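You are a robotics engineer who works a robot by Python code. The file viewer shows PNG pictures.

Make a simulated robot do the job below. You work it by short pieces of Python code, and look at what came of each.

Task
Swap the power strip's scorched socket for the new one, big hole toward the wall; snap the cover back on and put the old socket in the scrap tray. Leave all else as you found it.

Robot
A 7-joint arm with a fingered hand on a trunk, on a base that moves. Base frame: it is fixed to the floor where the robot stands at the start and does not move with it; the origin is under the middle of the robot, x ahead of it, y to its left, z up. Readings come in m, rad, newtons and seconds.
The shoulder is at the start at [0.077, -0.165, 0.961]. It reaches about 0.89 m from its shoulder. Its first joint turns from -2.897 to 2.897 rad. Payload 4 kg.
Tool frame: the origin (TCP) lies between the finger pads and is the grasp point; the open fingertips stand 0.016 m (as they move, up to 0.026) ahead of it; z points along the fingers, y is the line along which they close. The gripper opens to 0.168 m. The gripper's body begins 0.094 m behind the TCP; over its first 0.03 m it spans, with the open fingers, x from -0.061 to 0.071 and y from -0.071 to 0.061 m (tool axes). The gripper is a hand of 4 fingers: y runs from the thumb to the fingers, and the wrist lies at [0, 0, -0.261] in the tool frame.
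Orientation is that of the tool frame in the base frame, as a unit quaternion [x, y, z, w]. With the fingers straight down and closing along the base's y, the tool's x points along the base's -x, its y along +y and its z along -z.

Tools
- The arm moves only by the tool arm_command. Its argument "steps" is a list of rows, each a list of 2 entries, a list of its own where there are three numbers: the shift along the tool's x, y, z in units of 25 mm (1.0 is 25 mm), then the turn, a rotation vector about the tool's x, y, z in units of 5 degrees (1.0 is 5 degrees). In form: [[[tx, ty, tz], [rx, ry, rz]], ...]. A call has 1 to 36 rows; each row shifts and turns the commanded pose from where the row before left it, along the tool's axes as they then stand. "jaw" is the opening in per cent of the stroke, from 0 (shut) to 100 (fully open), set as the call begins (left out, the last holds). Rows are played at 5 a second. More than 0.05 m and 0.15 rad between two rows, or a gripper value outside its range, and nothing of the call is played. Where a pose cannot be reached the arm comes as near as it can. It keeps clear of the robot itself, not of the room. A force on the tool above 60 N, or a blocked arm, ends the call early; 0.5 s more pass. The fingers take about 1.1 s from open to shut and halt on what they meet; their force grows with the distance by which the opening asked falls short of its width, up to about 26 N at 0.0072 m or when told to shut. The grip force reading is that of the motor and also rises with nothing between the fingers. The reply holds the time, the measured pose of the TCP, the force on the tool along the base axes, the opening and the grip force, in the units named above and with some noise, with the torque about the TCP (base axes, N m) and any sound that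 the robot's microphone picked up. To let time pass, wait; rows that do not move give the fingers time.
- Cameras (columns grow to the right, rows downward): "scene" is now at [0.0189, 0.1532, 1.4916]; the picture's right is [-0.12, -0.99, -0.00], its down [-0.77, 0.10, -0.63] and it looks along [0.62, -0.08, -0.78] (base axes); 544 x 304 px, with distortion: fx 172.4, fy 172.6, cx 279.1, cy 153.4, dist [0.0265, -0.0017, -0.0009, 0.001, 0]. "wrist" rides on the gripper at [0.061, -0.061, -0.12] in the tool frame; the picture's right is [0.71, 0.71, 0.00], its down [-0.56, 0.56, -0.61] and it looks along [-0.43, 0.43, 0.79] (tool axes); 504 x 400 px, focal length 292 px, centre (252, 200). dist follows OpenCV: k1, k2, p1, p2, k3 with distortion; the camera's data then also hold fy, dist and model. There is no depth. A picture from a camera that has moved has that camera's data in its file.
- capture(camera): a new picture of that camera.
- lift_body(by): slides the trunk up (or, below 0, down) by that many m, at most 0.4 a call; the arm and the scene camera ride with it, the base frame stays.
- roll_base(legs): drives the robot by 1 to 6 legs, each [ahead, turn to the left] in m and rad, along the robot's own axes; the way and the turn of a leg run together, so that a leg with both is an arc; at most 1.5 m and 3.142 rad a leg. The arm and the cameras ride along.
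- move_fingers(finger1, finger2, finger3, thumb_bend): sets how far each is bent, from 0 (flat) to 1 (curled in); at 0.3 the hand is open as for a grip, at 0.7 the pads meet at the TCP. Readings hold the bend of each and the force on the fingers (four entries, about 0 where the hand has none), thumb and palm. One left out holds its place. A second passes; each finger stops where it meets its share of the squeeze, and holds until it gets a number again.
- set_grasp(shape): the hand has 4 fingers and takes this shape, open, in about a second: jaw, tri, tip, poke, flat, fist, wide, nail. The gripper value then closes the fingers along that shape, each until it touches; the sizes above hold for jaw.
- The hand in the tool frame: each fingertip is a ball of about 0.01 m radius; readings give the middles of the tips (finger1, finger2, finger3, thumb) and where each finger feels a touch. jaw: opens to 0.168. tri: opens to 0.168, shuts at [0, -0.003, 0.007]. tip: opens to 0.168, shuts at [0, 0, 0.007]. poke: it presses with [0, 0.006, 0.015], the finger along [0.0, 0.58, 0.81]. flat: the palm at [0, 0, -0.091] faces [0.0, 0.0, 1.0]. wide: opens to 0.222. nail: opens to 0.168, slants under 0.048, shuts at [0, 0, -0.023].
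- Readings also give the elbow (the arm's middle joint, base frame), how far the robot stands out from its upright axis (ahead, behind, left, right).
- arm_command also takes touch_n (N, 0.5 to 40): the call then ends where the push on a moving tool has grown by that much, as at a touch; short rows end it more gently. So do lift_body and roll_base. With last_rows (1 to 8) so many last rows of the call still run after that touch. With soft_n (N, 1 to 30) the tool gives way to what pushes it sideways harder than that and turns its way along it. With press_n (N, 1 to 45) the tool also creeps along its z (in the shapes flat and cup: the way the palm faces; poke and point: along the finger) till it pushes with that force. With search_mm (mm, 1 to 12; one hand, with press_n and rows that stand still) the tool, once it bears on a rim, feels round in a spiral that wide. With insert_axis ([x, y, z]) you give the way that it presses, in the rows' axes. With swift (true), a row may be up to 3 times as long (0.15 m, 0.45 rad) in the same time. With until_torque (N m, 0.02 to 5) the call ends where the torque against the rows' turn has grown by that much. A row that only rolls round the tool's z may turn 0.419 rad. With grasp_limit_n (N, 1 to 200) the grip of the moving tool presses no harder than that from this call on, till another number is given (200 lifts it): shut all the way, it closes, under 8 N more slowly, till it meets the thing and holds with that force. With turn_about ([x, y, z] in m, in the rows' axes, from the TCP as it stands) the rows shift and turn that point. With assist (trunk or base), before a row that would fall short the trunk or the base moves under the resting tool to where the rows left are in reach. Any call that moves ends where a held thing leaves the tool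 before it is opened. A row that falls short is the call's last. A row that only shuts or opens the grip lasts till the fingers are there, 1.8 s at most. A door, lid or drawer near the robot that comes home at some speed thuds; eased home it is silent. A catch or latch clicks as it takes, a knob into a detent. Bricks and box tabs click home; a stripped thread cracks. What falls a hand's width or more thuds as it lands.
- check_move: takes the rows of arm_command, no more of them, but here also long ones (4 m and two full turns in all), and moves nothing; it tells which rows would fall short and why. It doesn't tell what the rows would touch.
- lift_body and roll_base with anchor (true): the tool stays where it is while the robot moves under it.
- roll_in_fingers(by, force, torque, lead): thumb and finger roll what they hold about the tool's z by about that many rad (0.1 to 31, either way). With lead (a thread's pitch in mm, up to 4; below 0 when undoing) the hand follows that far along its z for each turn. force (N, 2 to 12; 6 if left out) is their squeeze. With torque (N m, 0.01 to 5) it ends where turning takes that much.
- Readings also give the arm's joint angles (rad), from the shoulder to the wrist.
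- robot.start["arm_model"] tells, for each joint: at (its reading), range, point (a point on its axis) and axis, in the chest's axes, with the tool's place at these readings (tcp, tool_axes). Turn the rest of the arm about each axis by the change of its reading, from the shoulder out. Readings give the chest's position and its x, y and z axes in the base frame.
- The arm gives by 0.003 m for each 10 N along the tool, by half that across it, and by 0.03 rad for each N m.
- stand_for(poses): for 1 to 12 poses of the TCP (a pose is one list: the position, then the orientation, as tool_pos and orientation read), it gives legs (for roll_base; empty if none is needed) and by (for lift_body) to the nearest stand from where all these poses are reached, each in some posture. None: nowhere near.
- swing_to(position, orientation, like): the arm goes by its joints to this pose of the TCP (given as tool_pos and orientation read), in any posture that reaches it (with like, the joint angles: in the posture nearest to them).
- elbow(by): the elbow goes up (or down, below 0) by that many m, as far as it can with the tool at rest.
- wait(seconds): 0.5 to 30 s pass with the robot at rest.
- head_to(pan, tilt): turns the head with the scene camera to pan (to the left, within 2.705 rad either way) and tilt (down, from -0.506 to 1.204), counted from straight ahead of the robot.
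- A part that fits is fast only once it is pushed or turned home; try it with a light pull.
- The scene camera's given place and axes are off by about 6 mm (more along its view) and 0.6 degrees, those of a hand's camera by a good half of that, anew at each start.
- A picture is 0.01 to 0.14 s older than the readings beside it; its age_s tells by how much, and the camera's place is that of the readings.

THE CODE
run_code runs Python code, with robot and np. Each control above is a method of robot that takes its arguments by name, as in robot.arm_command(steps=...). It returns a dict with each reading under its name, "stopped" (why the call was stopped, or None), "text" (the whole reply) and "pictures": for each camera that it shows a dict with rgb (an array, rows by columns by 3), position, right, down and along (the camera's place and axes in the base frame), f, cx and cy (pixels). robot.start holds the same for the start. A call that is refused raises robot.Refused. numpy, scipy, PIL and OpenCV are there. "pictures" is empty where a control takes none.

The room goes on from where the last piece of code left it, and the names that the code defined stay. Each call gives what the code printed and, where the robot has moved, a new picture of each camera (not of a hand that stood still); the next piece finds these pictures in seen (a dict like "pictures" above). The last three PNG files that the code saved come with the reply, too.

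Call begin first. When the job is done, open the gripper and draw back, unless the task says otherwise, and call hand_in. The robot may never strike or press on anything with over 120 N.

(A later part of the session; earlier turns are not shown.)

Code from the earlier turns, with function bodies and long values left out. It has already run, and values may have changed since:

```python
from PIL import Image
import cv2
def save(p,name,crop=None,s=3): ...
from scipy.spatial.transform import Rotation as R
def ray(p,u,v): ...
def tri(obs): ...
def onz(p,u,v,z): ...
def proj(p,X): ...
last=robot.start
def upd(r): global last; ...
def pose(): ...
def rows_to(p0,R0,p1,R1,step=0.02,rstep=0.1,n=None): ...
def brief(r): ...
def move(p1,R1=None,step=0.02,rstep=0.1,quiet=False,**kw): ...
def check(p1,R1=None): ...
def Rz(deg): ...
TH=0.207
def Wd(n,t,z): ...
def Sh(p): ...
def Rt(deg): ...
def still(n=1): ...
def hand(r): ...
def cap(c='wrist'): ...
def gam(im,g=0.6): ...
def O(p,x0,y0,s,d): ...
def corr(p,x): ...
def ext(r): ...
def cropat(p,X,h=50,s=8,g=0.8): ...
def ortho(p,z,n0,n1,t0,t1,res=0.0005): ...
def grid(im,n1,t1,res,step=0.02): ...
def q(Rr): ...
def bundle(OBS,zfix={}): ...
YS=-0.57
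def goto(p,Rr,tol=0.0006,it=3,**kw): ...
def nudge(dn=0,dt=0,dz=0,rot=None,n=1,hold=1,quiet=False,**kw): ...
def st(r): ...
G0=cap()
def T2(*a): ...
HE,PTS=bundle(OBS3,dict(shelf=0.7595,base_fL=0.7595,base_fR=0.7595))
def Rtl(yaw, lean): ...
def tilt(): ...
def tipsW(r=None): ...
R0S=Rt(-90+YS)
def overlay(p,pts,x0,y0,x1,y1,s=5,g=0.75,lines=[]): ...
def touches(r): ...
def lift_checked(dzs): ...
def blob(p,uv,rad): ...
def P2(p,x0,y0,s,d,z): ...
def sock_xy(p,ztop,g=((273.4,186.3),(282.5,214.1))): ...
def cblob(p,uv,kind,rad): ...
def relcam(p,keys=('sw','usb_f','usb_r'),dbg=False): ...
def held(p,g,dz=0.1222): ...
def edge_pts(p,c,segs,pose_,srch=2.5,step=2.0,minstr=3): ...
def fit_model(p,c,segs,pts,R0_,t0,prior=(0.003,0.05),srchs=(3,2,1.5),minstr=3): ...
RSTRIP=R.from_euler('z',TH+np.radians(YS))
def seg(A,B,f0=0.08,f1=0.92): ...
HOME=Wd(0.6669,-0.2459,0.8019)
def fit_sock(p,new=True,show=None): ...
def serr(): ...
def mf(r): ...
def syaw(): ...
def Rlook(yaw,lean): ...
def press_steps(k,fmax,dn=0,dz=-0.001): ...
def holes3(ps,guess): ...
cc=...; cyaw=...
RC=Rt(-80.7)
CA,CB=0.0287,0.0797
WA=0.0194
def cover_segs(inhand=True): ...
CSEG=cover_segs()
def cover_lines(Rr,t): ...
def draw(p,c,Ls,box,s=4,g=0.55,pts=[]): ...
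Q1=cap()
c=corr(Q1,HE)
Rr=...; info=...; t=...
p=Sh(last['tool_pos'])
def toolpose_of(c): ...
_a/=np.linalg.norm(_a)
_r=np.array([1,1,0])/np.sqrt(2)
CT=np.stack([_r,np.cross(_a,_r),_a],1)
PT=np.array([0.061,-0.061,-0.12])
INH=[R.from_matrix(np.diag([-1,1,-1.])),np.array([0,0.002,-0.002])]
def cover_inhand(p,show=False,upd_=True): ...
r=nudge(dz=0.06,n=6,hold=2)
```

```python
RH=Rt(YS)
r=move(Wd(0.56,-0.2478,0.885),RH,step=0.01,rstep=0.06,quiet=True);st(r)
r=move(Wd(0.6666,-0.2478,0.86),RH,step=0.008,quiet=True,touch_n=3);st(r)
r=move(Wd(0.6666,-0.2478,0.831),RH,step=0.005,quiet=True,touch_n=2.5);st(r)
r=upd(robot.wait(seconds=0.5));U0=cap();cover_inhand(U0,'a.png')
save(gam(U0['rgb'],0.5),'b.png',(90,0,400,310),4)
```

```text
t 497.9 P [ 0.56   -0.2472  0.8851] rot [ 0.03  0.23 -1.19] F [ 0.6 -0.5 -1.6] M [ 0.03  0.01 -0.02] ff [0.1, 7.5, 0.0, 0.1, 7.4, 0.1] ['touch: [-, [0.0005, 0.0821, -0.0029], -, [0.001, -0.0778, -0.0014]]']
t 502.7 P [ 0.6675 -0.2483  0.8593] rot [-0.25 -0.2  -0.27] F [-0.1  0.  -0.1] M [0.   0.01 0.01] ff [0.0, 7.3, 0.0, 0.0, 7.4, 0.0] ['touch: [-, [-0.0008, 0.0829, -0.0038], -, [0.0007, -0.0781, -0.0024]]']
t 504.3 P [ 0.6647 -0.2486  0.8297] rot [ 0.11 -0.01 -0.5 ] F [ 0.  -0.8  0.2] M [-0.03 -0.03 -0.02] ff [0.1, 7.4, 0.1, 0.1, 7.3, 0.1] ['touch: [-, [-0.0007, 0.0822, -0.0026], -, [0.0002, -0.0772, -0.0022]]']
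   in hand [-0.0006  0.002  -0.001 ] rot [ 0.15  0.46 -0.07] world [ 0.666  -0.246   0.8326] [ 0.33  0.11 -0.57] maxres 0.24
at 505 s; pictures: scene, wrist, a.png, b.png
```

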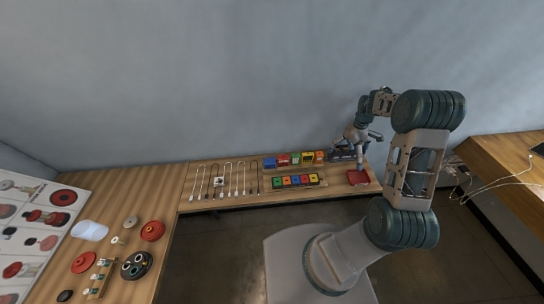

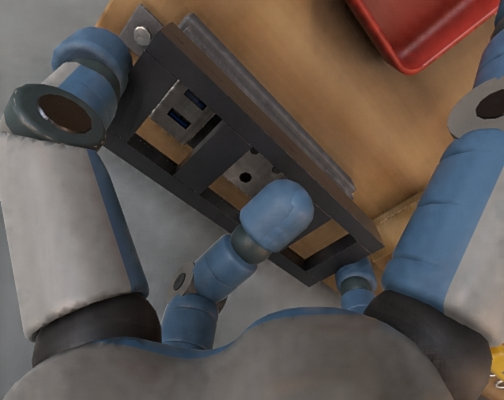

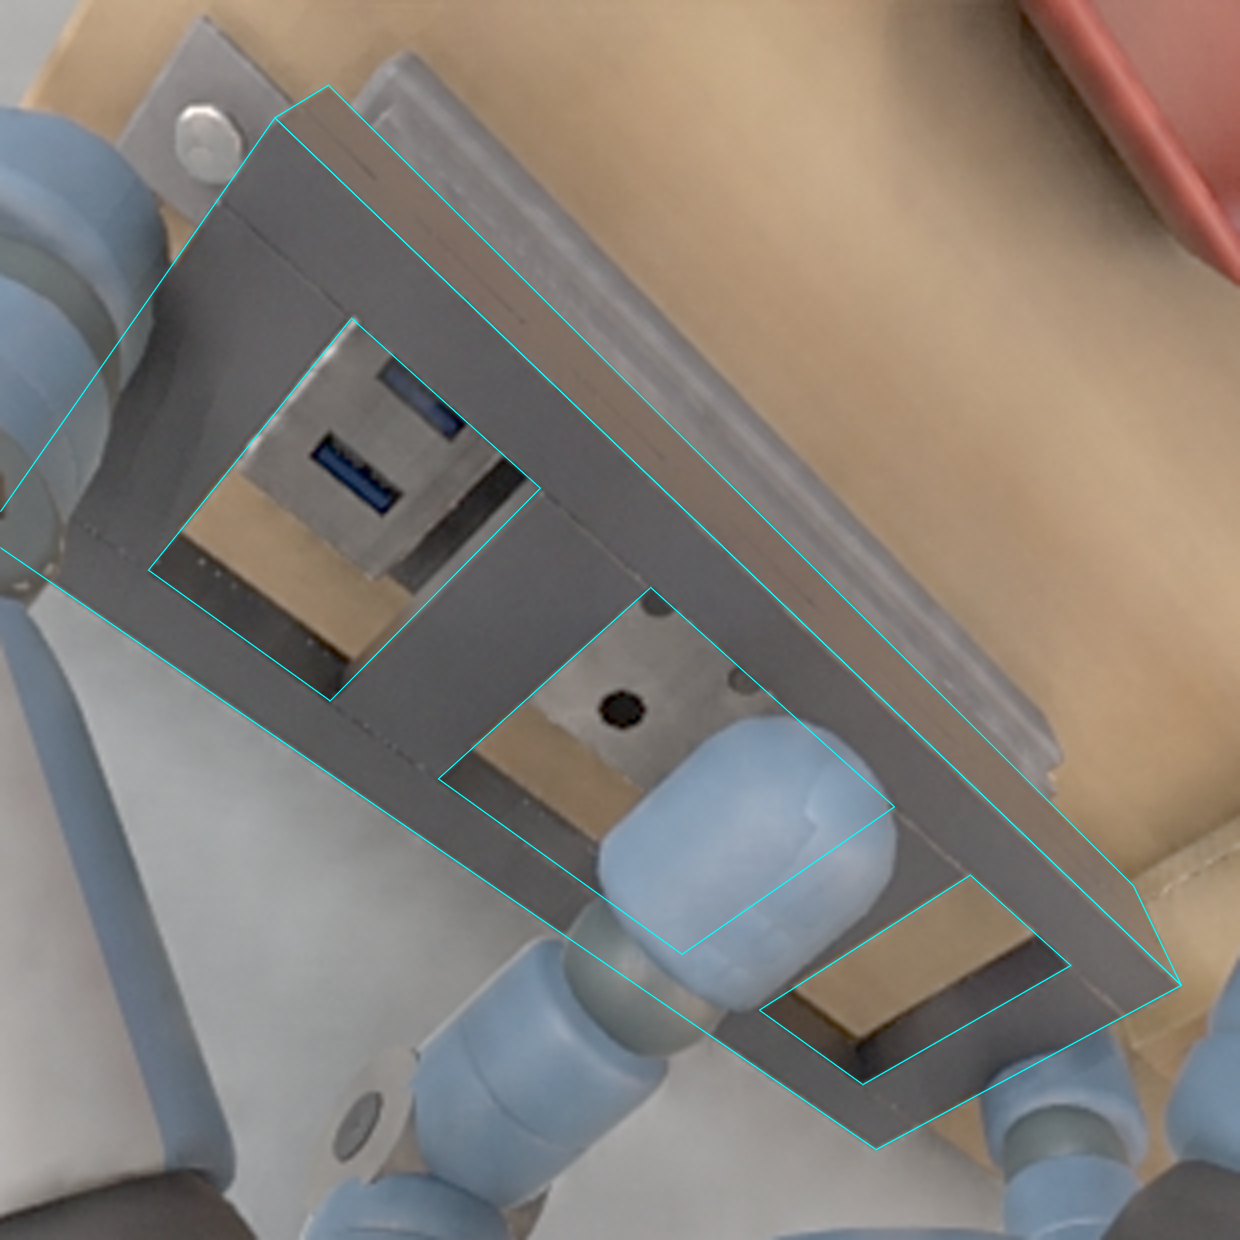

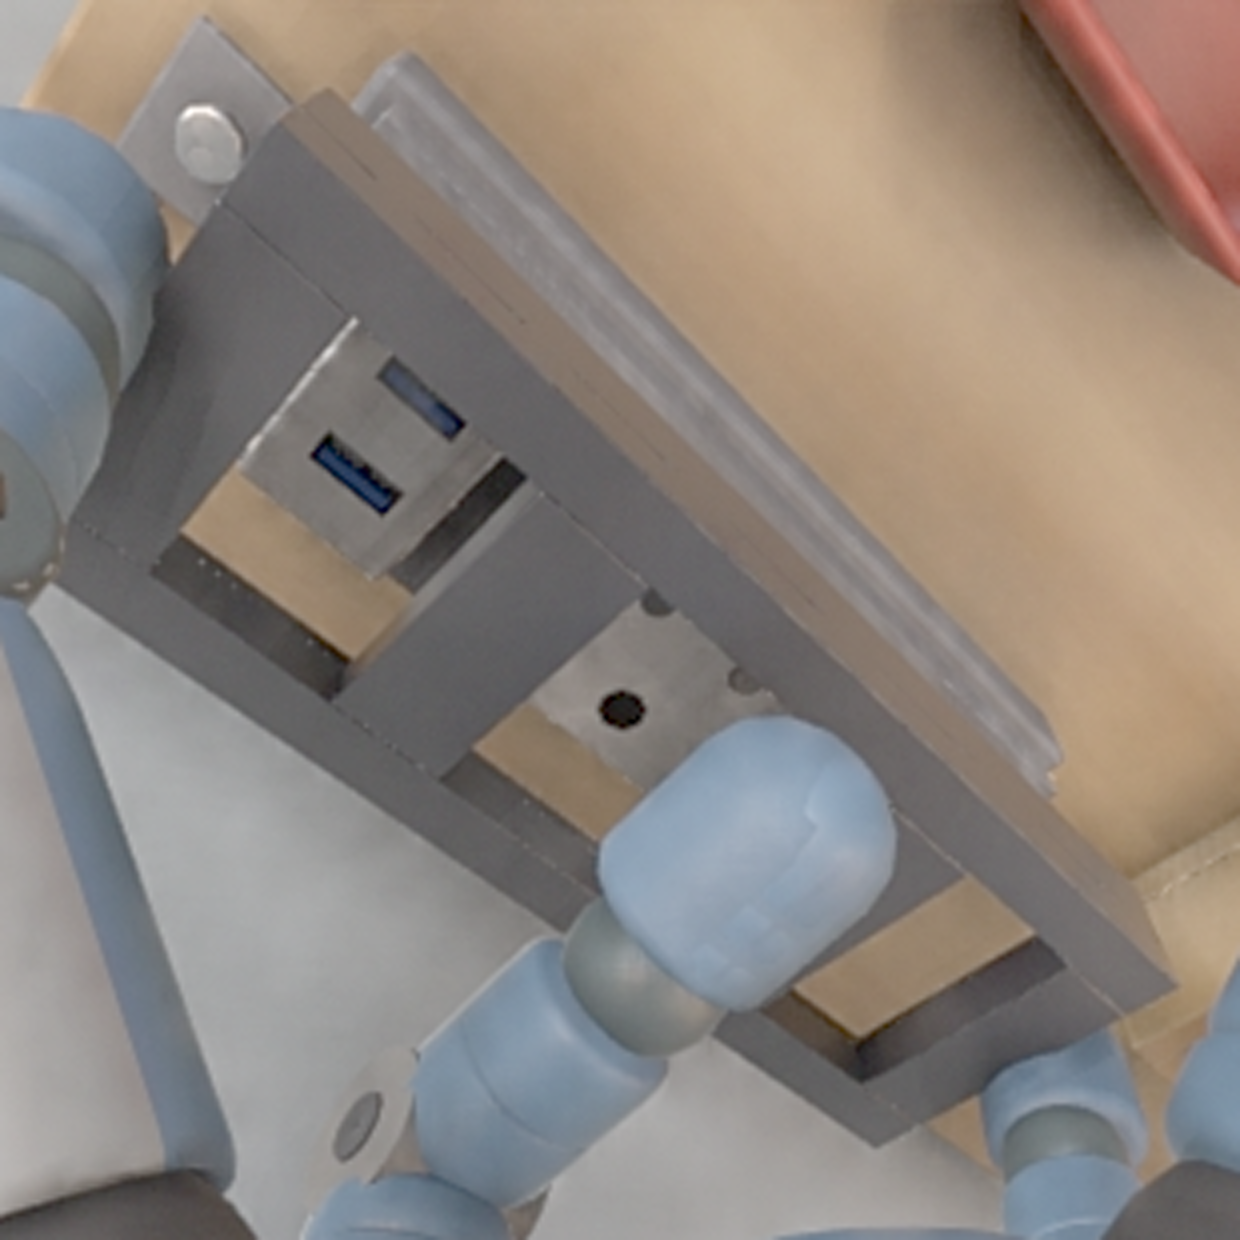

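```python
r=nudge(dn=0.001,dt=0.0003,dz=-0.019,n=8,hold=2,touch_n=2)
U1=cap();cover_inhand(U1)
c=corr(U1,HE)
Image.fromarray(draw(U1,c,[],(90,0,400,310),pts=[PTS[k] for k in ['sw','usb_f','usb_r','big','small','base_fR','base_fL','tab_fR']])).save('a.png')
```

```text
t 507.0 P [ 0.666  -0.2485  0.8116] rot [ 0.11 -0.01 -0.5 ] F [-0.   0.3 -1.3] M [-0.01 -0.01  0.  ] ff [0.1, 7.3, 0.0, 0.0, 7.4, 0.1] ['mean force: [-0.03, -0.12, -0.69]', 'touch: [-, [0.0002, 0.0822, -0.003], -, [0.0, -0.0775, -0.0018]]']
   in hand [-0.0007  0.0021 -0.0007] rot [ 0.11  0.27 -0.11] world [ 0.6673 -0.2467  0.8138] [ 0.33 -0.1  -0.7 ] maxres 0.23
at 507 s; pictures: scene, wrist, a.png
```

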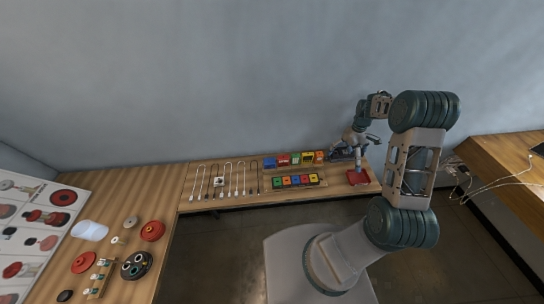

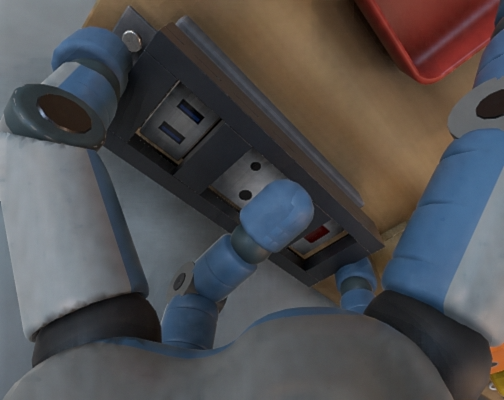

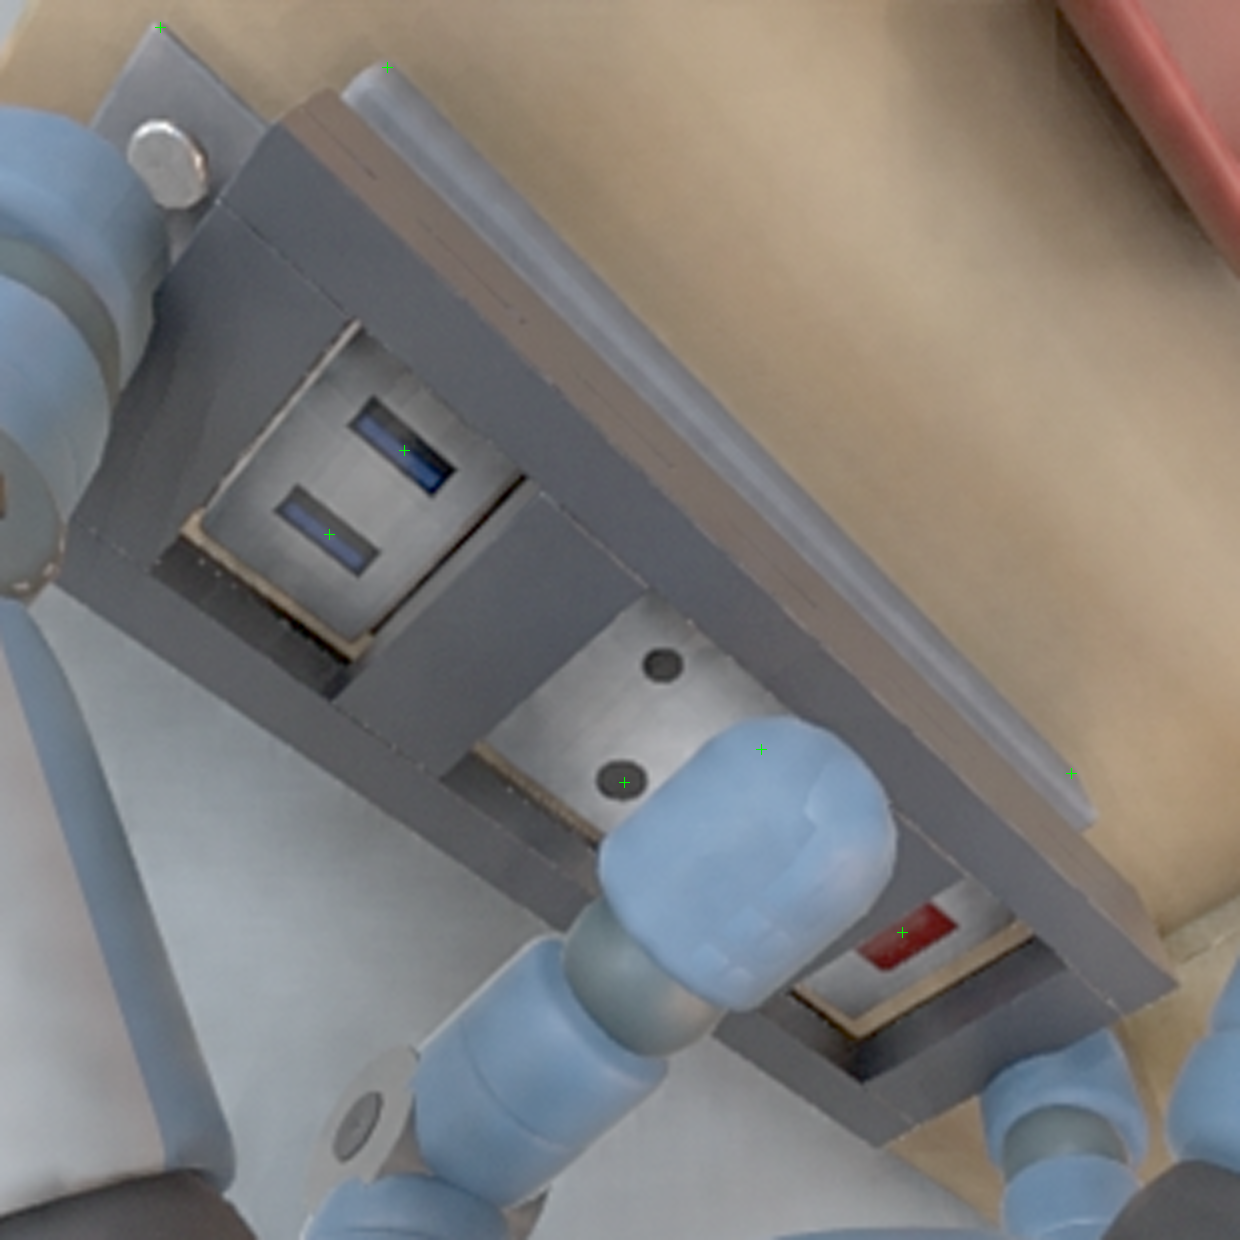

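```python
CH=Wd(0.667,-0.2458,0.798)
def loc(X): return RSTRIP.inv().apply(X-CH)
BSEG=[seg(loc(PTS['base_fR']),loc(PTS['base_fL']),0.03,0.97),seg(loc(PTS['tab_fR']),loc(PTS['tab_rR']),0.1,0.6),seg(loc(PTS['tab_fR']),loc(PTS['tab_fR'])+[0,0.02,0],0.1,0.8)]
def slot(p,uv,c,X):
    # centroid of the dark slot inside a box drawn around its predicted place
    g=p['rgb'][...,0].astype(float);uv=np.array(uv)
    for it in range(4):
        box=proj(c,X+RSTRIP.apply([[-0.0046,-0.0088,0],[0.0046,-0.0088,0],[0.0046,0.0088,0],[-0.0046,0.0088,0]]));box=box-proj(c,X)[0]+uv
        m=np.zeros(g.shape,np.uint8);cv2.fillPoly(m,[((box-0.5)*16).round().astype(np.int32)],1,cv2.LINE_8,4);m=m>0
        yy,xx=np.nonzero(m);w=g[m];lo,hi=np.percentile(w,25),np.percentile(w,75)
        k=np.clip((hi-0.3*(hi-lo)-w)/(0.35*(hi-lo)),0,1);uv=np.array([(k*(xx+.5)).sum(),(k*(yy+.5)).sum()])/k.sum()
    return uv
SRH=HOME+Wd(-0.0076,-0.0093,0)
def cover_rel(p,new=True,show=False):
    c=corr(p,HE);tp,tR=toolpose_of(p)
    (Rc,tc),info,_=fit_model(p,c,CSEG,[],tR*INH[0],tp+tR.apply(INH[1]),prior=(0.004,0.03),srchs=(4,2,1.5),minstr=2)
    pts=[(loc(PTS[k]),slot(p,proj(c,PTS[k])[0],c,PTS[k])) for k in ['usb_f','usb_r']]
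    if new: pts.append((loc(SRH),cblob(p,proj(c,SRH)[0],'dark',8)))
    x=np.zeros(6);(Rs,ts),info2,pr=fit_model(p,c,BSEG,pts,RSTRIP,CH,prior=(0.002,0.004),srchs=(4,2,1.5),minstr=2)
    d=Rs.inv().apply(tc-ts);rv=np.degrees((Rs.inv()*Rc).as_rotvec())
    print('   cover-home',d,'rot',rv.round(2),'| res',round(max(abs(v) for v in info.values()),2),info2,pr.round(2))
    if show: Image.fromarray(draw(p,c,cover_lines(Rc,tc),(90,0,400,310),pts=[Rs.apply(a)+ts for a,b in pts])).save(show)
    return d,rv
keep=list(INH)
INH[1]=np.array([-0.0005,0.0092,-0.005]);cover_rel(G0,False,'b.png')
INH[:]=keep
for i in range(2): d,rv=cover_rel(cap(),True,'a.png')
```

```text
cover-home [ 0.0007 -0.0002 -0.0009] rot [-0.27 -1.6  -0.35] | res 0.37 {0: -0.0, 1: 0.11, 2: -0.1} [ 0.01 -0.04  0.9   0.22]
   cover-home [0.0012 0.0001 0.0156] rot [ 0.37 -0.08 -0.14] | res 0.24 {0: -0.0, 1: -0.01, 2: -0.02} [-0.05  0.03  1.84 -0.89  0.24 -1.06]
   cover-home [ 0.0013 -0.0001  0.0146] rot [ 0.37 -0.21 -0.12] | res 0.26 {0: 0.0, 1: -0.02, 2: -0.03} [-0.01  1.07  1.69 -0.04  0.63  0.  ]
at 507 s; pictures: b.png, a.png
```

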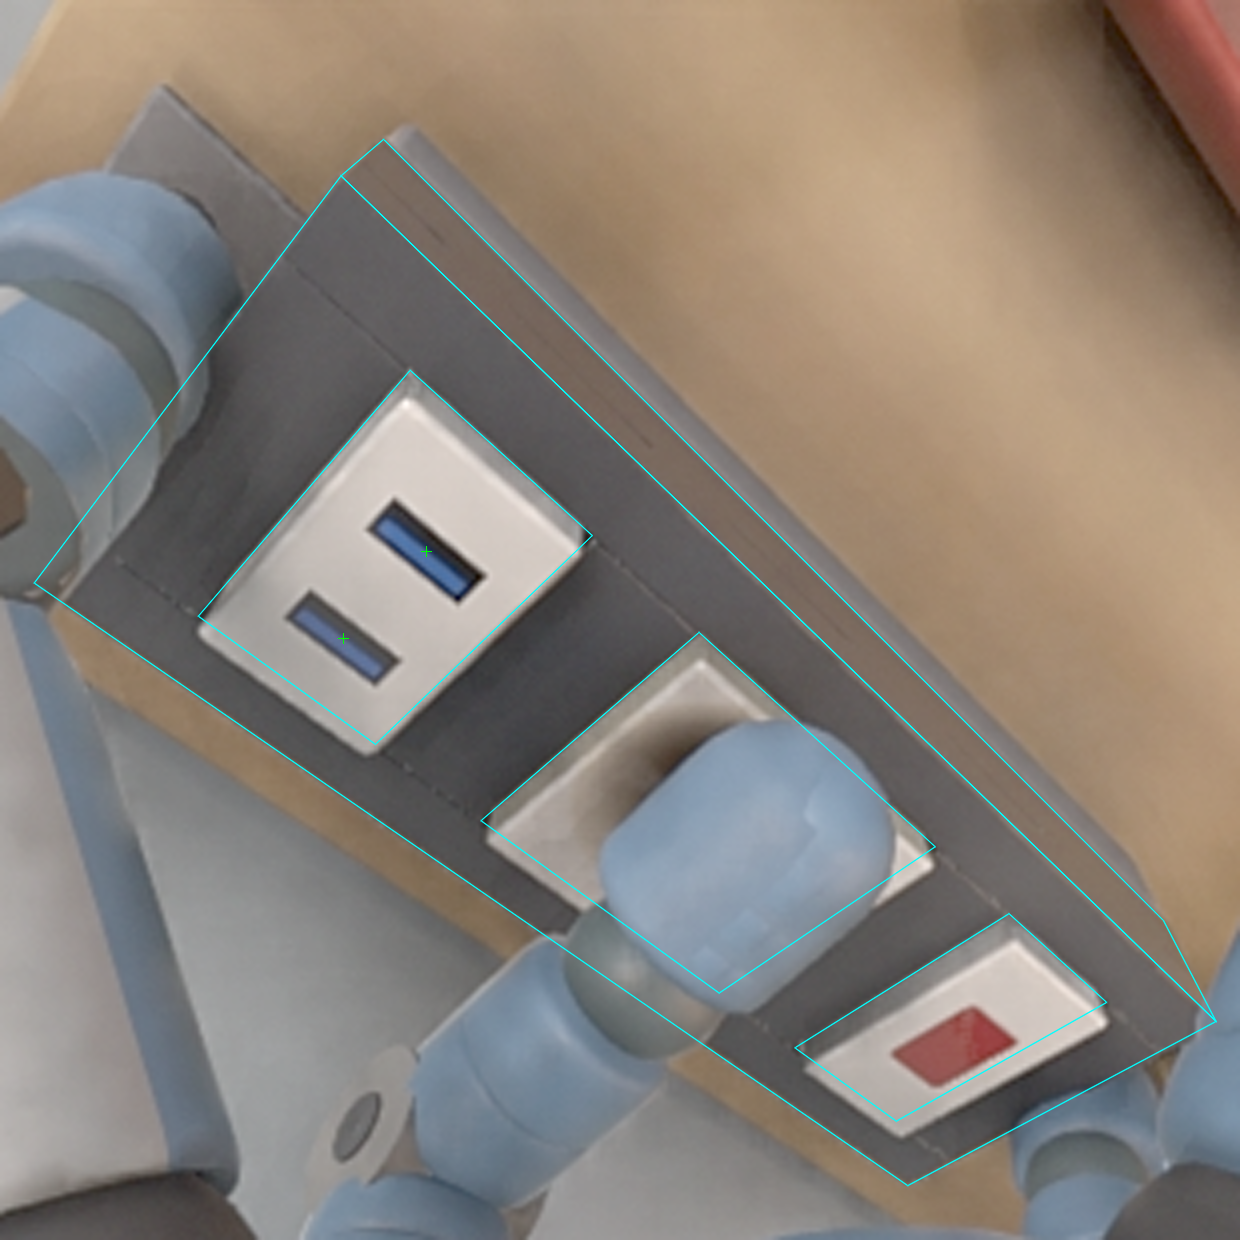

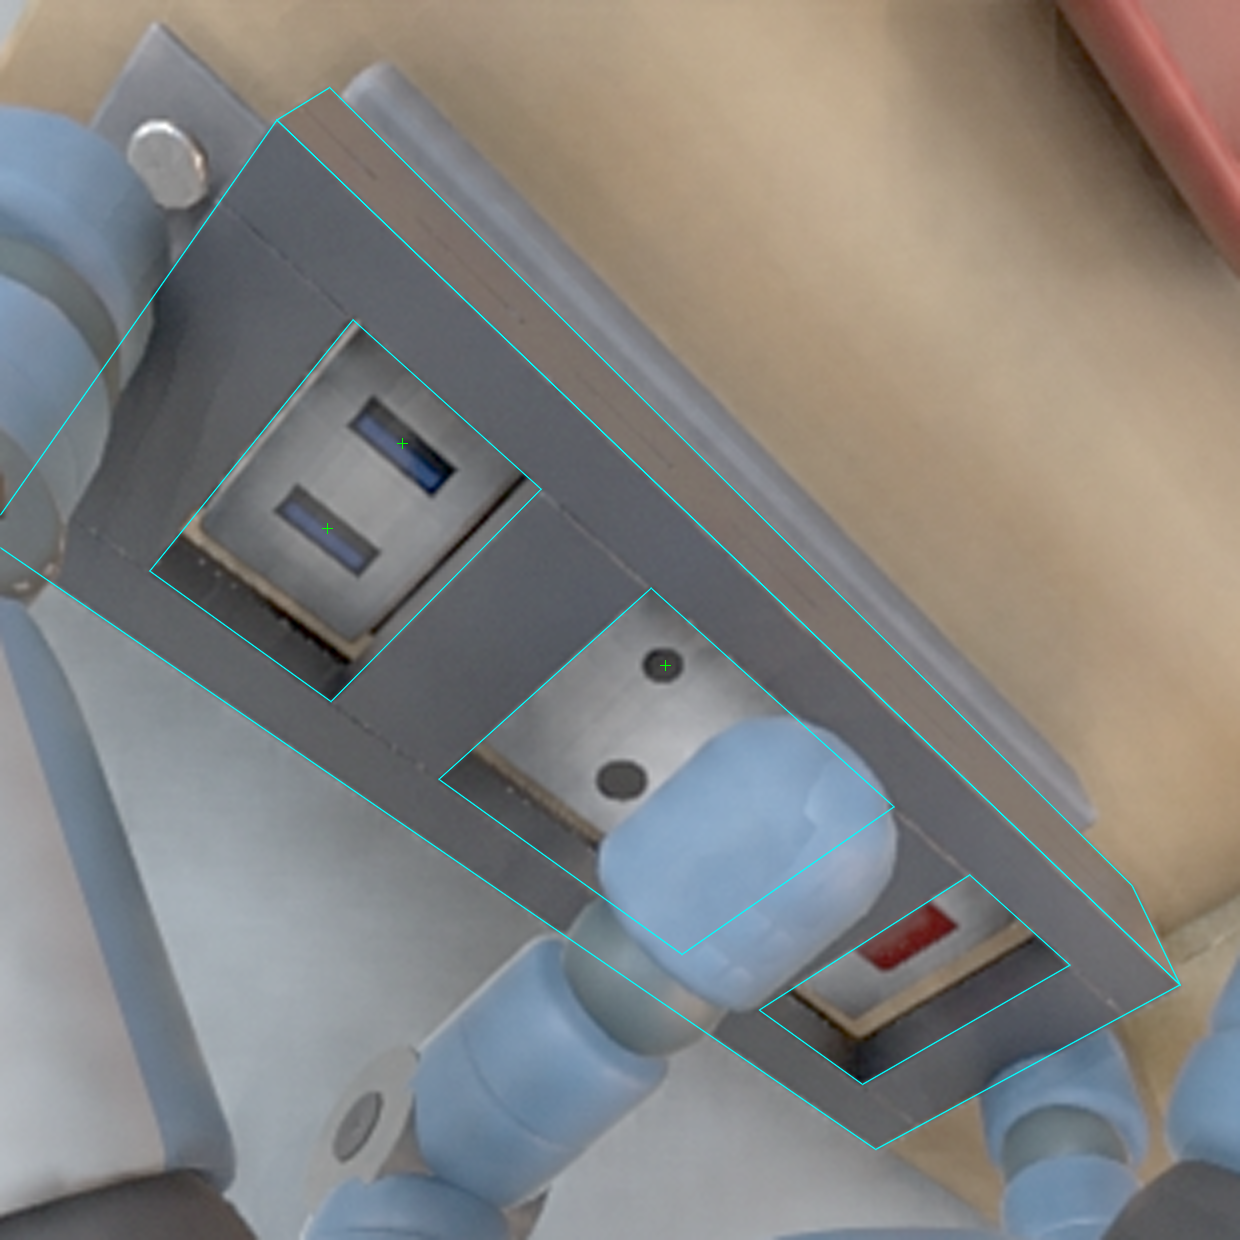

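```python
r=nudge(dn=-0.0008,dz=-0.002,hold=3);d,rv=cover_rel(cap())
for i in range(10):
    f=mf(last)
    ce=np.clip(-(d[:2]-[0.0004,0])*0.4,-0.0005,0.0005) if np.abs(f[:2]).max()<0.8 else np.clip(f[:2]*0.0005,-0.0008,0.0008)
    r=nudge(dn=ce[0],dt=ce[1],dz=-0.0015,hold=3);d,rv=cover_rel(cap())
    if r['stopped'] or mf(r)[2]>2.0 or 'heard' in r['text']: break
cover_rel(cap(),True,'a.png');
```

```text
t 507.9 P [ 0.6657 -0.2477  0.8095] rot [ 0.11 -0.01 -0.5 ] F [1.1 0.8 0. ] M [0.01 0.03 0.01] ff [0.0, 7.3, 0.0, 0.0, 7.4, 0.1] ['mean force: [0.46, -0.23, -0.41]', 'touch: [-, [-0.0001, 0.0821, -0.003], -, [-0.0005, -0.0781, -0.0019]]']
   cover-home [0.0013 0.0003 0.0123] rot [-0.08 -0.43 -0.13] | res 0.41 {0: 0.0, 1: 0.05, 2: -0.01} [-0.03  0.85  1.35  0.04  0.05 -0.11]
t 508.8 P [ 0.6657 -0.248   0.8083] rot [ 0.11 -0.01 -0.5 ] F [-0.2  0.  -0.6] M [-0.02 -0.02 -0.01] ff [0.0, 7.3, 0.1, 0.1, 7.4, 0.0] ['mean force: [0.09, -0.07, -0.49]', 'touch: [-, [0.0002, 0.0822, -0.0024], -, [0.0005, -0.0781, -0.0014]]']
   cover-home [-0.0005  0.      0.0125] rot [ 0.03 -0.26 -0.18] | res 0.85 {0: -0.0, 1: -0.01, 2: -0.06} [-0.26 -0.01  0.15 -0.34  0.02  0.04]
t 509.7 P [ 0.6657 -0.2488  0.8057] rot [ 0.11 -0.01 -0.5 ] F [ 0.5  0.1 -0.3] M [ 0.   -0.03  0.  ] ff [0.0, 7.4, 0.0, 0.1, 7.4, 0.0] ['mean force: [0.14, 0.32, -0.37]', 'touch: [-, [0.0003, 0.0818, -0.0032], -, [-0.0003, -0.0783, -0.0016]]']
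   cover-home [-0.0002  0.0001  0.0103] rot [ 0.11 -0.95 -0.15] | res 0.91 {0: 0.0, 1: -0.01, 2: -0.03} [-0.04  0.    0.35 -0.29  0.03  0.03]
t 510.6 P [ 0.6657 -0.2492  0.8042] rot [ 0.11 -0.01 -0.5 ] F [ 0.5  0.1 -0.8] M [-0.01 -0.02  0.02] ff [0.0, 7.4, 0.0, 0.1, 7.3, 0.1] ['mean force: [0.59, -0.22, -0.62]', 'touch: [-, [-0.0002, 0.0823, -0.0024], -, [0.0004, -0.0778, -0.0025]]']
   cover-home [0.0006 0.0007 0.0067] rot [-1.4  -1.   -0.51] | res 0.79 {0: 0.01, 1: 0.07, 2: -0.05} [ 0.03  0.01 -0.   -0.35 -0.    0.75]
t 511.6 P [ 0.6649 -0.2499  0.8034] rot [ 0.11 -0.01 -0.5 ] F [-0.1  0.5  0.6] M [-0.01 -0.04  0.01] ff [0.0, 7.3, 0.1, 0.0, 7.4, 0.0] ['mean force: [0.19, 0.15, -0.7]', 'touch: [-, [0.0002, 0.082, -0.0028], -, [0.0, -0.078, -0.0019]]']
   cover-home [0.0005 0.0003 0.0078] rot [ 0.14 -0.46 -0.16] | res 0.61 {0: 0.0, 1: 0.14, 2: -0.11} [ 0.01 -1.81  2.48  0.04  0.   -1.45]
t 512.5 P [ 0.6654 -0.2477  0.8022] rot [ 0.11 -0.01 -0.5 ] F [-0.1  0.8 -1.2] M [-0.02  0.01 -0.01] ff [0.1, 7.3, 0.0, 0.0, 7.4, 0.0] ['mean force: [0.05, 0.0, -0.58]', 'touch: [-, [-0.0002, 0.0814, -0.0039], -, [-0.0009, -0.078, -0.0018]]']
   cover-home [-0.0001 -0.0002  0.0066] rot [ 0.15 -1.19 -0.18] | res 0.97 {0: 0.01, 1: -0.01, 2: -0.21} [-0.01 -0.02  0.7  -0.04  0.04  0.16]
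t 513.4 P [ 0.6655 -0.2482  0.8009] rot [ 0.11 -0.01 -0.5 ] F [-0.4  0.4 -2.3] M [ 0.03 -0.02  0.  ] ff [0.0, 7.3, 0.0, 0.0, 7.2, 0.0] ['mean force: [-0.07, 0.47, -0.62]', 'touch: [-, [0.0, 0.0819, -0.0032], -, [0.0004, -0.0781, -0.0013]]']
   cover-home [0.0003 0.     0.005 ] rot [ 0.58 -0.06 -0.12] | res 0.79 {0: 0.0, 1: -0.03, 2: -0.0} [-0.09  0.01  0.4  -0.02  0.06 -0.  ]
t 514.3 P [ 0.6648 -0.248   0.7998] rot [ 0.11 -0.01 -0.5 ] F [-0.6  0.3 -0.5] M [-0.   -0.01 -0.01] ff [0.0, 7.4, 0.0, 0.0, 7.2, 0.0] ['mean force: [0.05, 0.2, -0.48]', 'touch: [-, [-0.0006, 0.0816, -0.003], -, [0.0, -0.0787, -0.0021]]']
   cover-home [ 0.0005 -0.0001  0.004 ] rot [-0.04  1.02 -0.31] | res 1.05 {0: 0.01, 1: 0.11, 2: -0.24} [-0.   -0.02  0.66 -0.05  0.02  0.09]
t 515.2 P [ 0.6656 -0.2476  0.7966] rot [ 0.11 -0.01 -0.5 ] F [ 0.4  0.2 -1.1] M [0.   0.02 0.  ] ff [0.1, 7.4, 0.0, 0.1, 7.2, 0.1] ['mean force: [-0.01, -0.02, -0.43]', 'touch: [-, [-0.0004, 0.0822, -0.0034], -, [0.0003, -0.0781, -0.0016]]']
   cover-home [0.0008 0.     0.0025] rot [-0.1   2.81 -0.34] | res 1.2 {0: 0.01, 1: 0.14, 2: -0.09} [-0.01  0.    0.64 -0.08  0.04  0.2 ]
t 516.1 P [ 0.6658 -0.2479  0.7959] rot [ 0.11 -0.01 -0.5 ] F [-0.   0.4 -0.6] M [-0.02 -0.02 -0.03] ff [0.0, 7.4, 0.0, 0.1, 7.2, 0.0] ['mean force: [0.01, 0.49, -0.14]', 'touch: [-, [0.0009, 0.0816, -0.0025], -, [-0.0007, -0.078, -0.0017]]']
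   cover-home [ 0.0003 -0.0005  0.0003] rot [ 0.93 -1.25 -0.  ] | res 0.12 {0: -0.01, 1: 0.0, 2: -0.08} [-0.08 -0.01  0.48  0.01  0.07 -0.  ]
t 517.0 P [ 0.665  -0.2483  0.7953] rot [ 0.3  -0.38 -0.61] F [-0.1  0.2  1.5] M [-0.12 -0.04  0.01] ff [0.1, 7.4, 0.1, 0.0, 7.5, 0.0] ['mean force: [-0.15, 0.19, 1.33]', 'touch: [-, [0.0, 0.0814, -0.0038], -, [-0.0001, -0.0776, -0.002]]']
   cover-home [ 0.0003 -0.0005 -0.0006] rot [-0.14 -1.7  -0.22] | res 0.14 {0: -0.0, 1: 0.12, 2: -0.15} [-0.02  0.02  0.38 -0.12  0.04  0.27]
   cover-home [ 0.0004 -0.0003 -0.0006] rot [ 0.49 -1.56 -0.05] | res 0.14 {0: -0.0, 1: 0.0, 2: -0.01} [-0.11 -0.01  0.13 -0.06  0.05  0.05]
at 517 s; pictures: scene, wrist, a.png
```

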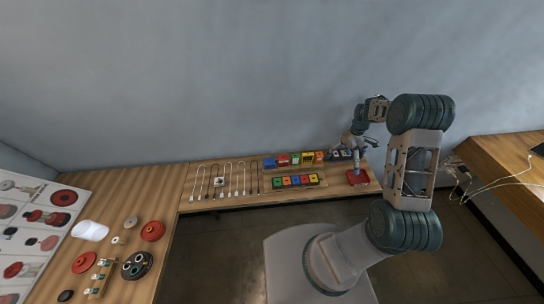

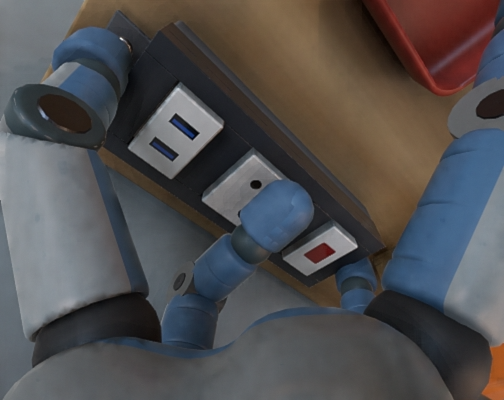

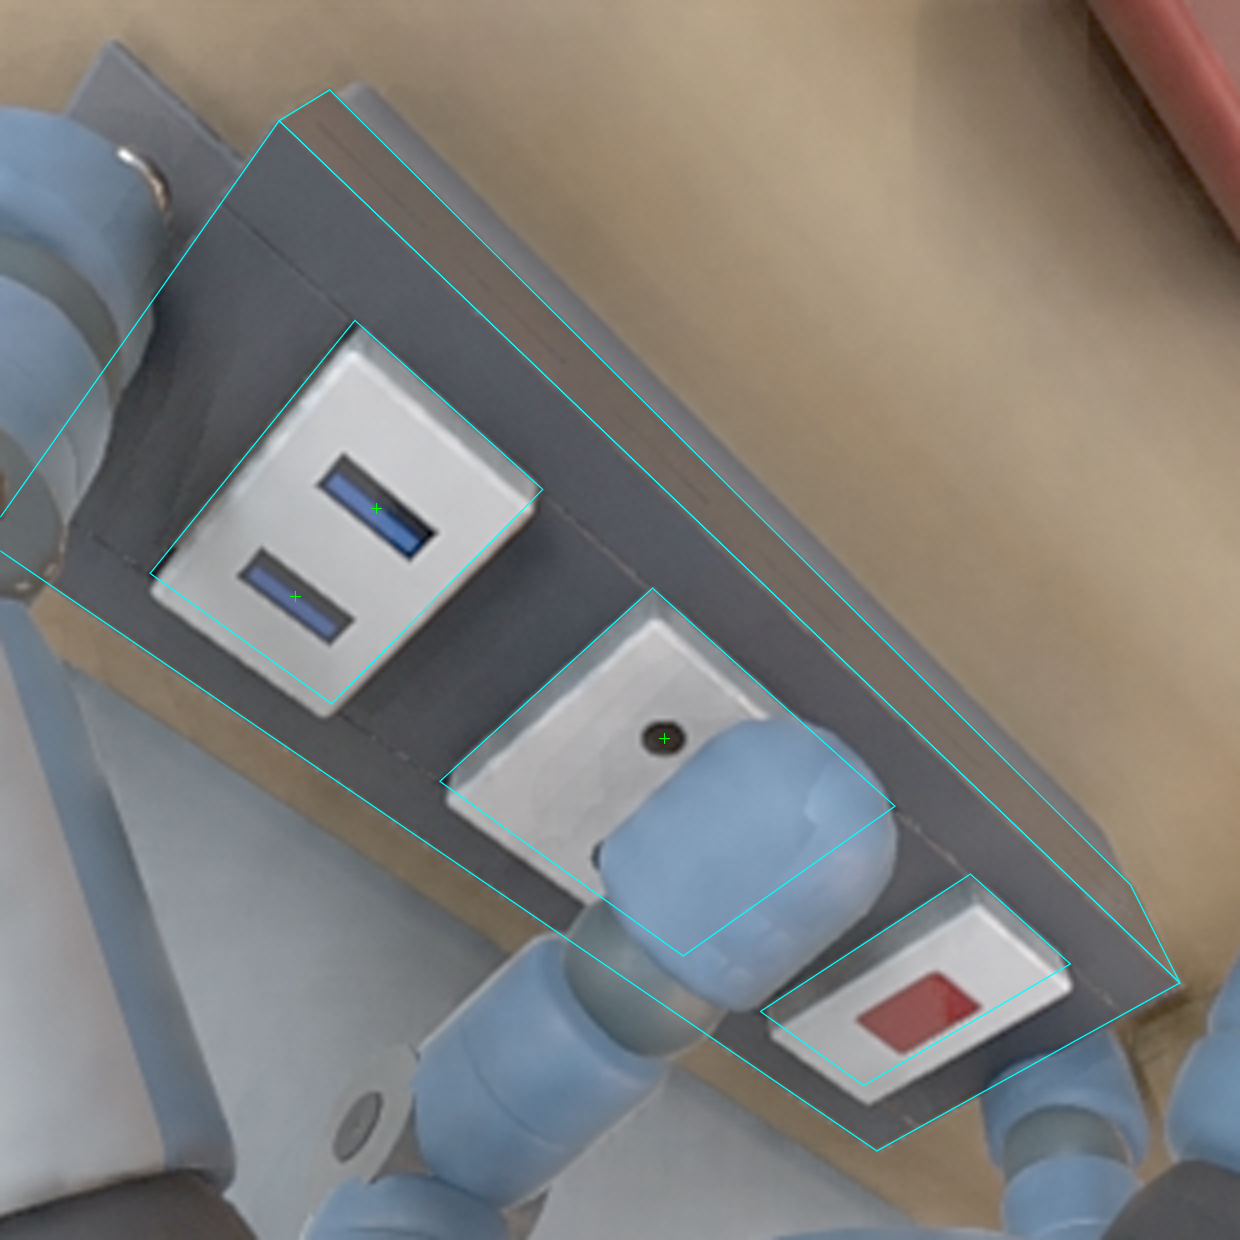

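```python
r=press_steps(8,10);hand(r);cover_rel(cap());
```

```text
t 517.9 P [ 0.6651 -0.2483  0.7951] rot [ 0.3  -0.38 -0.61] F [-0.3  0.3  2.3] M [-0.12 -0.   -0.01] ff [0.0, 7.4, 0.0, 0.0, 7.4, 0.1] ['mean force: [0.24, 0.16, 2.65]', 'touch: [-, [0.0003, 0.0821, -0.0034], -, [-0.0007, -0.0782, -0.0024]]']
t 518.8 P [ 0.6651 -0.248   0.7949] rot [ 0.3  -0.38 -0.61] F [-0.3  0.8  5.7] M [-0.11  0.   -0.01] ff [0.0, 7.3, 0.0, 0.0, 6.8, 0.0] ['mean force: [-0.27, 0.23, 5.25]', 'touch: [-, [0.0007, 0.0815, -0.0042], -, [-0.0001, -0.0776, -0.0032]]', 'heard: snap']
fingers w 0.1374 bend [0.05, 0.31, 0.9, 0.33] tips [[0.1238, -0.0001, -0.0133], [-0.0002, 0.0904, 0.0041], [0.0204, -0.0004, -0.0303], [0.0002, -0.0859, 0.007]] ff [0.0, 7.3, 0.0, 0.0, 6.8, 0.0]
   cover-home [ 0.0005  0.0001 -0.0005] rot [-0.17 -1.79 -0.23] | res 0.35 {0: 0.0, 1: 0.07, 2: -0.1} [-0.    0.01  0.52 -0.06  0.03  0.28]
at 519 s; pictures: scene, wrist
```

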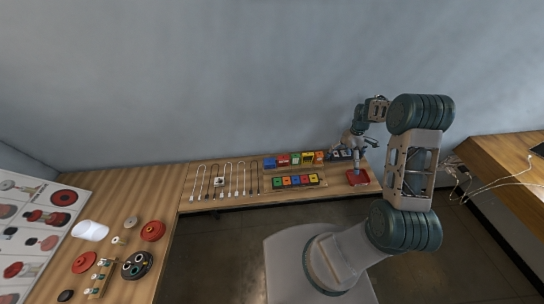

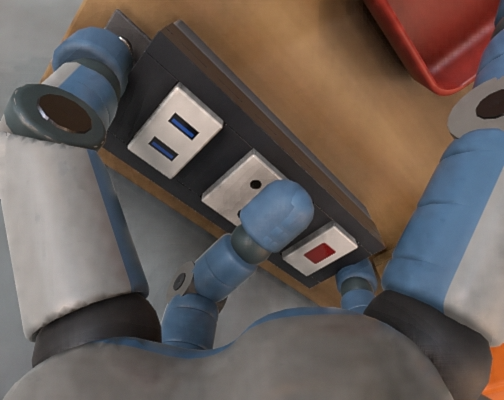

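```python
r=press_steps(2,7.5)
for i in range(10):
    f=mf(last)[2]
    r=nudge(dz=0.001 if f>1.5 else 0.0005,hold=3)
    if mf(r)[2]<-1.9 or 'heard' in r['text']: break
cover_rel(cap())
r=nudge(dz=-0.0012,hold=3)
```

```text
t 519.7 P [ 0.6667 -0.2478  0.7942] rot [ 0.3  -0.38 -0.61] F [-0.4  0.7  6.5] M [-0.1  -0.02 -0.01] ff [0.1, 7.0, 0.1, 0.0, 7.0, 0.1] ['mean force: [-0.76, -0.05, 7.18]', 'touch: [-, [-0.0002, 0.0816, -0.0035], -, [-0.0005, -0.0781, -0.0031]]']
t 520.6 P [ 0.6668 -0.2479  0.7938] rot [ 0.32 -0.27 -0.61] F [-1.8  0.6  9.3] M [-0.09  0.01 -0.01] ff [0.0, 7.1, 0.0, 0.0, 7.1, 0.0] ['mean force: [-0.67, -0.07, 8.65]', 'touch: [-, [0.0006, 0.0816, -0.005], -, [-0.0004, -0.0781, -0.004]]']
t 521.5 P [ 0.6668 -0.2479  0.7939] rot [ 0.32 -0.27 -0.61] F [-1.4  0.2  7.3] M [-0.11  0.02 -0.03] ff [0.0, 7.0, 0.1, 0.0, 7.0, 0.0] ['mean force: [-1.1, 0.15, 7.13]', 'touch: [-, [0.0001, 0.0819, -0.004], -, [-0.0002, -0.0786, -0.0043]]']
t 522.4 P [ 0.6667 -0.2479  0.7943] rot [ 0.2  -0.25 -0.61] F [-0.9  0.1  5. ] M [-0.11 -0.02 -0.03] ff [0.1, 7.0, 0.0, 0.1, 6.9, 0.0] ['mean force: [-1.11, -0.19, 5.47]', 'touch: [-, [-0.0003, 0.0818, -0.004], -, [-0.0003, -0.0779, -0.0023]]']
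t 523.3 P [ 0.6667 -0.2479  0.7945] rot [ 0.2  -0.25 -0.61] F [-0.5  0.4  1.8] M [-0.08 -0.01  0.01] ff [0.0, 6.8, 0.0, 0.0, 6.8, 0.0] ['mean force: [-0.35, -0.24, 3.26]', 'touch: [-, [-0.0005, 0.0823, -0.0049], -, [0.0005, -0.0781, -0.003]]']
t 524.2 P [ 0.6664 -0.2482  0.7946] rot [ 0.2  -0.25 -0.61] F [-0.8  0.2  1.5] M [-0.1   0.01  0.01] ff [0.0, 6.6, 0.0, 0.1, 6.9, 0.0] ['mean force: [-0.11, 0.21, 0.96]', 'touch: [-, [0.0003, 0.0828, -0.0029], -, [0.0, -0.0784, -0.0035]]']
t 525.1 P [ 0.6664 -0.2482  0.7946] rot [ 0.2  -0.25 -0.61] F [-0.3  0.3  0.5] M [-0.08 -0.01  0.02] ff [0.1, 6.6, 0.0, 0.1, 6.8, 0.0] ['mean force: [-0.2, -0.05, 1.39]', 'touch: [-, [-0.0001, 0.0816, -0.0027], -, [0.0001, -0.0775, -0.0025]]']
t 526.0 P [ 0.6664 -0.2482  0.7947] rot [ 0.2  -0.25 -0.61] F [ 0.2 -0.1  1.7] M [-0.13 -0.01 -0.01] ff [0.1, 6.6, 0.0, 0.0, 6.8, 0.0] ['mean force: [0.06, 0.16, 0.32]', 'touch: [-, [0.0004, 0.0819, -0.003], -, [-0.0006, -0.0781, -0.0039]]']
t 526.9 P [ 0.6664 -0.2483  0.795 ] rot [ 0.2  -0.25 -0.61] F [-0.4 -0.4 -1.7] M [-0.09  0.01  0.01] ff [0.0, 6.7, 0.0, 0.0, 6.9, 0.0] ['mean force: [0.4, -0.26, -1.51]', 'touch: [-, [-0.0004, 0.0822, -0.003], -, [-0.0001, -0.0782, -0.002]]']
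t 527.8 P [ 0.6665 -0.2483  0.795 ] rot [ 0.2  -0.25 -0.61] F [-0.8  0.6 -1.4] M [-0.11 -0.01  0.01] ff [0.0, 6.7, 0.0, 0.0, 6.9, 0.0] ['mean force: [-0.31, 0.11, -1.68]', 'touch: [-, [-0.0002, 0.0825, -0.0037], -, [-0.0003, -0.0777, -0.002]]']
t 528.7 P [ 0.6659 -0.2481  0.7956] rot [ 0.2  -0.25 -0.61] F [-0.4  0.7 -2.4] M [-0.12  0.01  0.01] ff [0.1, 6.7, 0.1, 0.0, 6.8, 0.0] ['mean force: [-0.28, 0.07, -2.68]', 'touch: [-, [-0.0008, 0.0832, -0.0029], -, [0.0, -0.0774, -0.0024]]']
   cover-home [ 0.0005  0.0003 -0.0005] rot [ 0.46 -1.6  -0.06] | res 0.38 {0: 0.0, 1: -0.04, 2: -1.51} [-0.15 -0.    0.1  -0.05  0.04  0.04]
t 529.6 P [ 0.6659 -0.2481  0.7953] rot [ 0.2  -0.25 -0.61] F [-0.1 -0.9 -1.1] M [-0.08 -0.01  0.03] ff [0.1, 7.0, 0.1, 0.1, 6.9, 0.0] ['mean force: [-0.37, -0.04, -0.83]', 'touch: [-, [-0.0001, 0.0833, -0.0032], -, [0.0001, -0.0771, -0.0014]]']
at 530 s; pictures: scene, wrist
```

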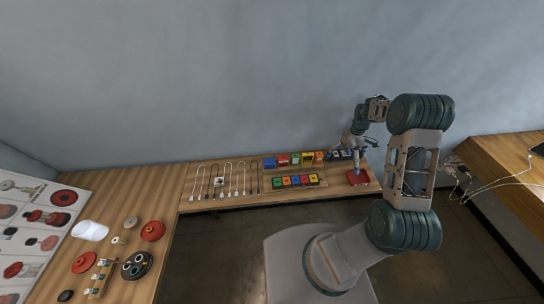

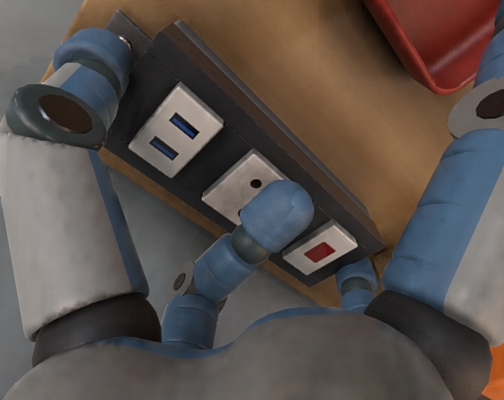

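```python
r=nudge(dz=-0.0008,hold=2)
r=upd(robot.move_fingers(finger2=0.23,thumb_bend=0.23));r=upd(robot.wait(seconds=1));hand(r);st(r)
if max(r['finger forces'])<0.4:
    r=nudge(dz=0.03,n=6,touch_n=3);r=nudge(dz=0.03,n=3)
    r=move(Wd(0.56,-0.246,0.93),RH,step=0.015,quiet=True)
    r=upd(robot.set_grasp(shape='tip'));r=upd(robot.wait(seconds=1))
    r=upd(robot.arm_command(steps=still(6),jaw=36));r=upd(robot.wait(seconds=0.5));hand(r)
    r=move(Wd(0.55,0.39,0.94),R0S,step=0.03,rstep=0.1,quiet=True);st(r)
    r=move(Wd(0.589,0.389,0.85),R0S,step=0.015,quiet=True);r=upd(robot.wait(seconds=0.5));st(r)
    O0=cap();Image.fromarray(cropat(O0,Wd(0.59,0.389,0.786),60,8)).save('a.png')
```

```text
t 530.3 P [ 0.6659 -0.2481  0.7952] rot [ 0.2  -0.25 -0.61] F [-0.3  0.5 -0.3] M [-0.06 -0.01 -0.04] ff [0.0, 7.0, 0.1, 0.0, 7.0, 0.0] ['mean force: [-0.82, 0.19, -0.66]', 'touch: [-, [-0.0001, 0.0831, -0.003], -, [-0.0002, -0.0771, -0.0015]]']
fingers w 0.147 bend [0.05, 0.23, 0.9, 0.25] tips [[0.1238, -0.0001, -0.0133], [0.0002, 0.1035, 0.0015], [0.0204, -0.0004, -0.0303], [0.0005, -0.1034, 0.0021]] ff [0.1, 0.0, 0.1, 0.1, 0.0, 0.0]
t 532.6 P [ 0.6659 -0.2481  0.7952] rot [-0.01 -0.11 -0.61] F [-0.1  1.   0.7] M [0.04 0.03 0.05] ff [0.1, 0.0, 0.1, 0.1, 0.0, 0.0] ['mean force: [0.14, 0.19, 0.22]']
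t 534.2 P [ 0.6658 -0.2473  0.8247] rot [ 0.11 -0.01 -0.61] F [-1.  -0.1  0. ] M [ 0.01 -0.02  0.  ] ff [0.1, 0.1, 0.0, 0.0, 0.0, 0.0] []
t 535.2 P [ 0.6644 -0.2479  0.8534] rot [ 0.11 -0.01 -0.61] F [0.  0.  0.2] M [-0.02 -0.02  0.  ] ff [0.1, 0.0, 0.1, 0.0, 0.0, 0.0] []
tip w 0.0603 bend [0.05, 0.56, 0.05, 0.55] tips [[0.1238, -0.0001, -0.0133], [-0.0002, 0.039, 0.0067], [-0.1239, 0.0002, -0.013], [0.0006, -0.0391, 0.0066]] ff [0.1, 0.1, 0.0, 0.0, 0.0, 0.0]
t 547.7 P [0.55   0.3921 0.9392] rot [ -0.11  -0.23 -90.58] F [0.  0.6 0.1] M [ 0.04  0.   -0.01] ff [0.0, 0.0, 0.0, 0.0, 0.0, 0.0] []
t 550.0 P [0.5923 0.3865 0.8532] rot [  0.27   0.22 -90.67] F [ 0.4 -0.2  0.1] M [ 0.01 -0.    0.01] ff [0.0, 0.0, 0.0, 0.0, 0.0, 0.1] ['mean force: [-0.1, 0.14, -0.5]']
crop 193 74 8
at 550 s; pictures: scene, wrist, a.png
```

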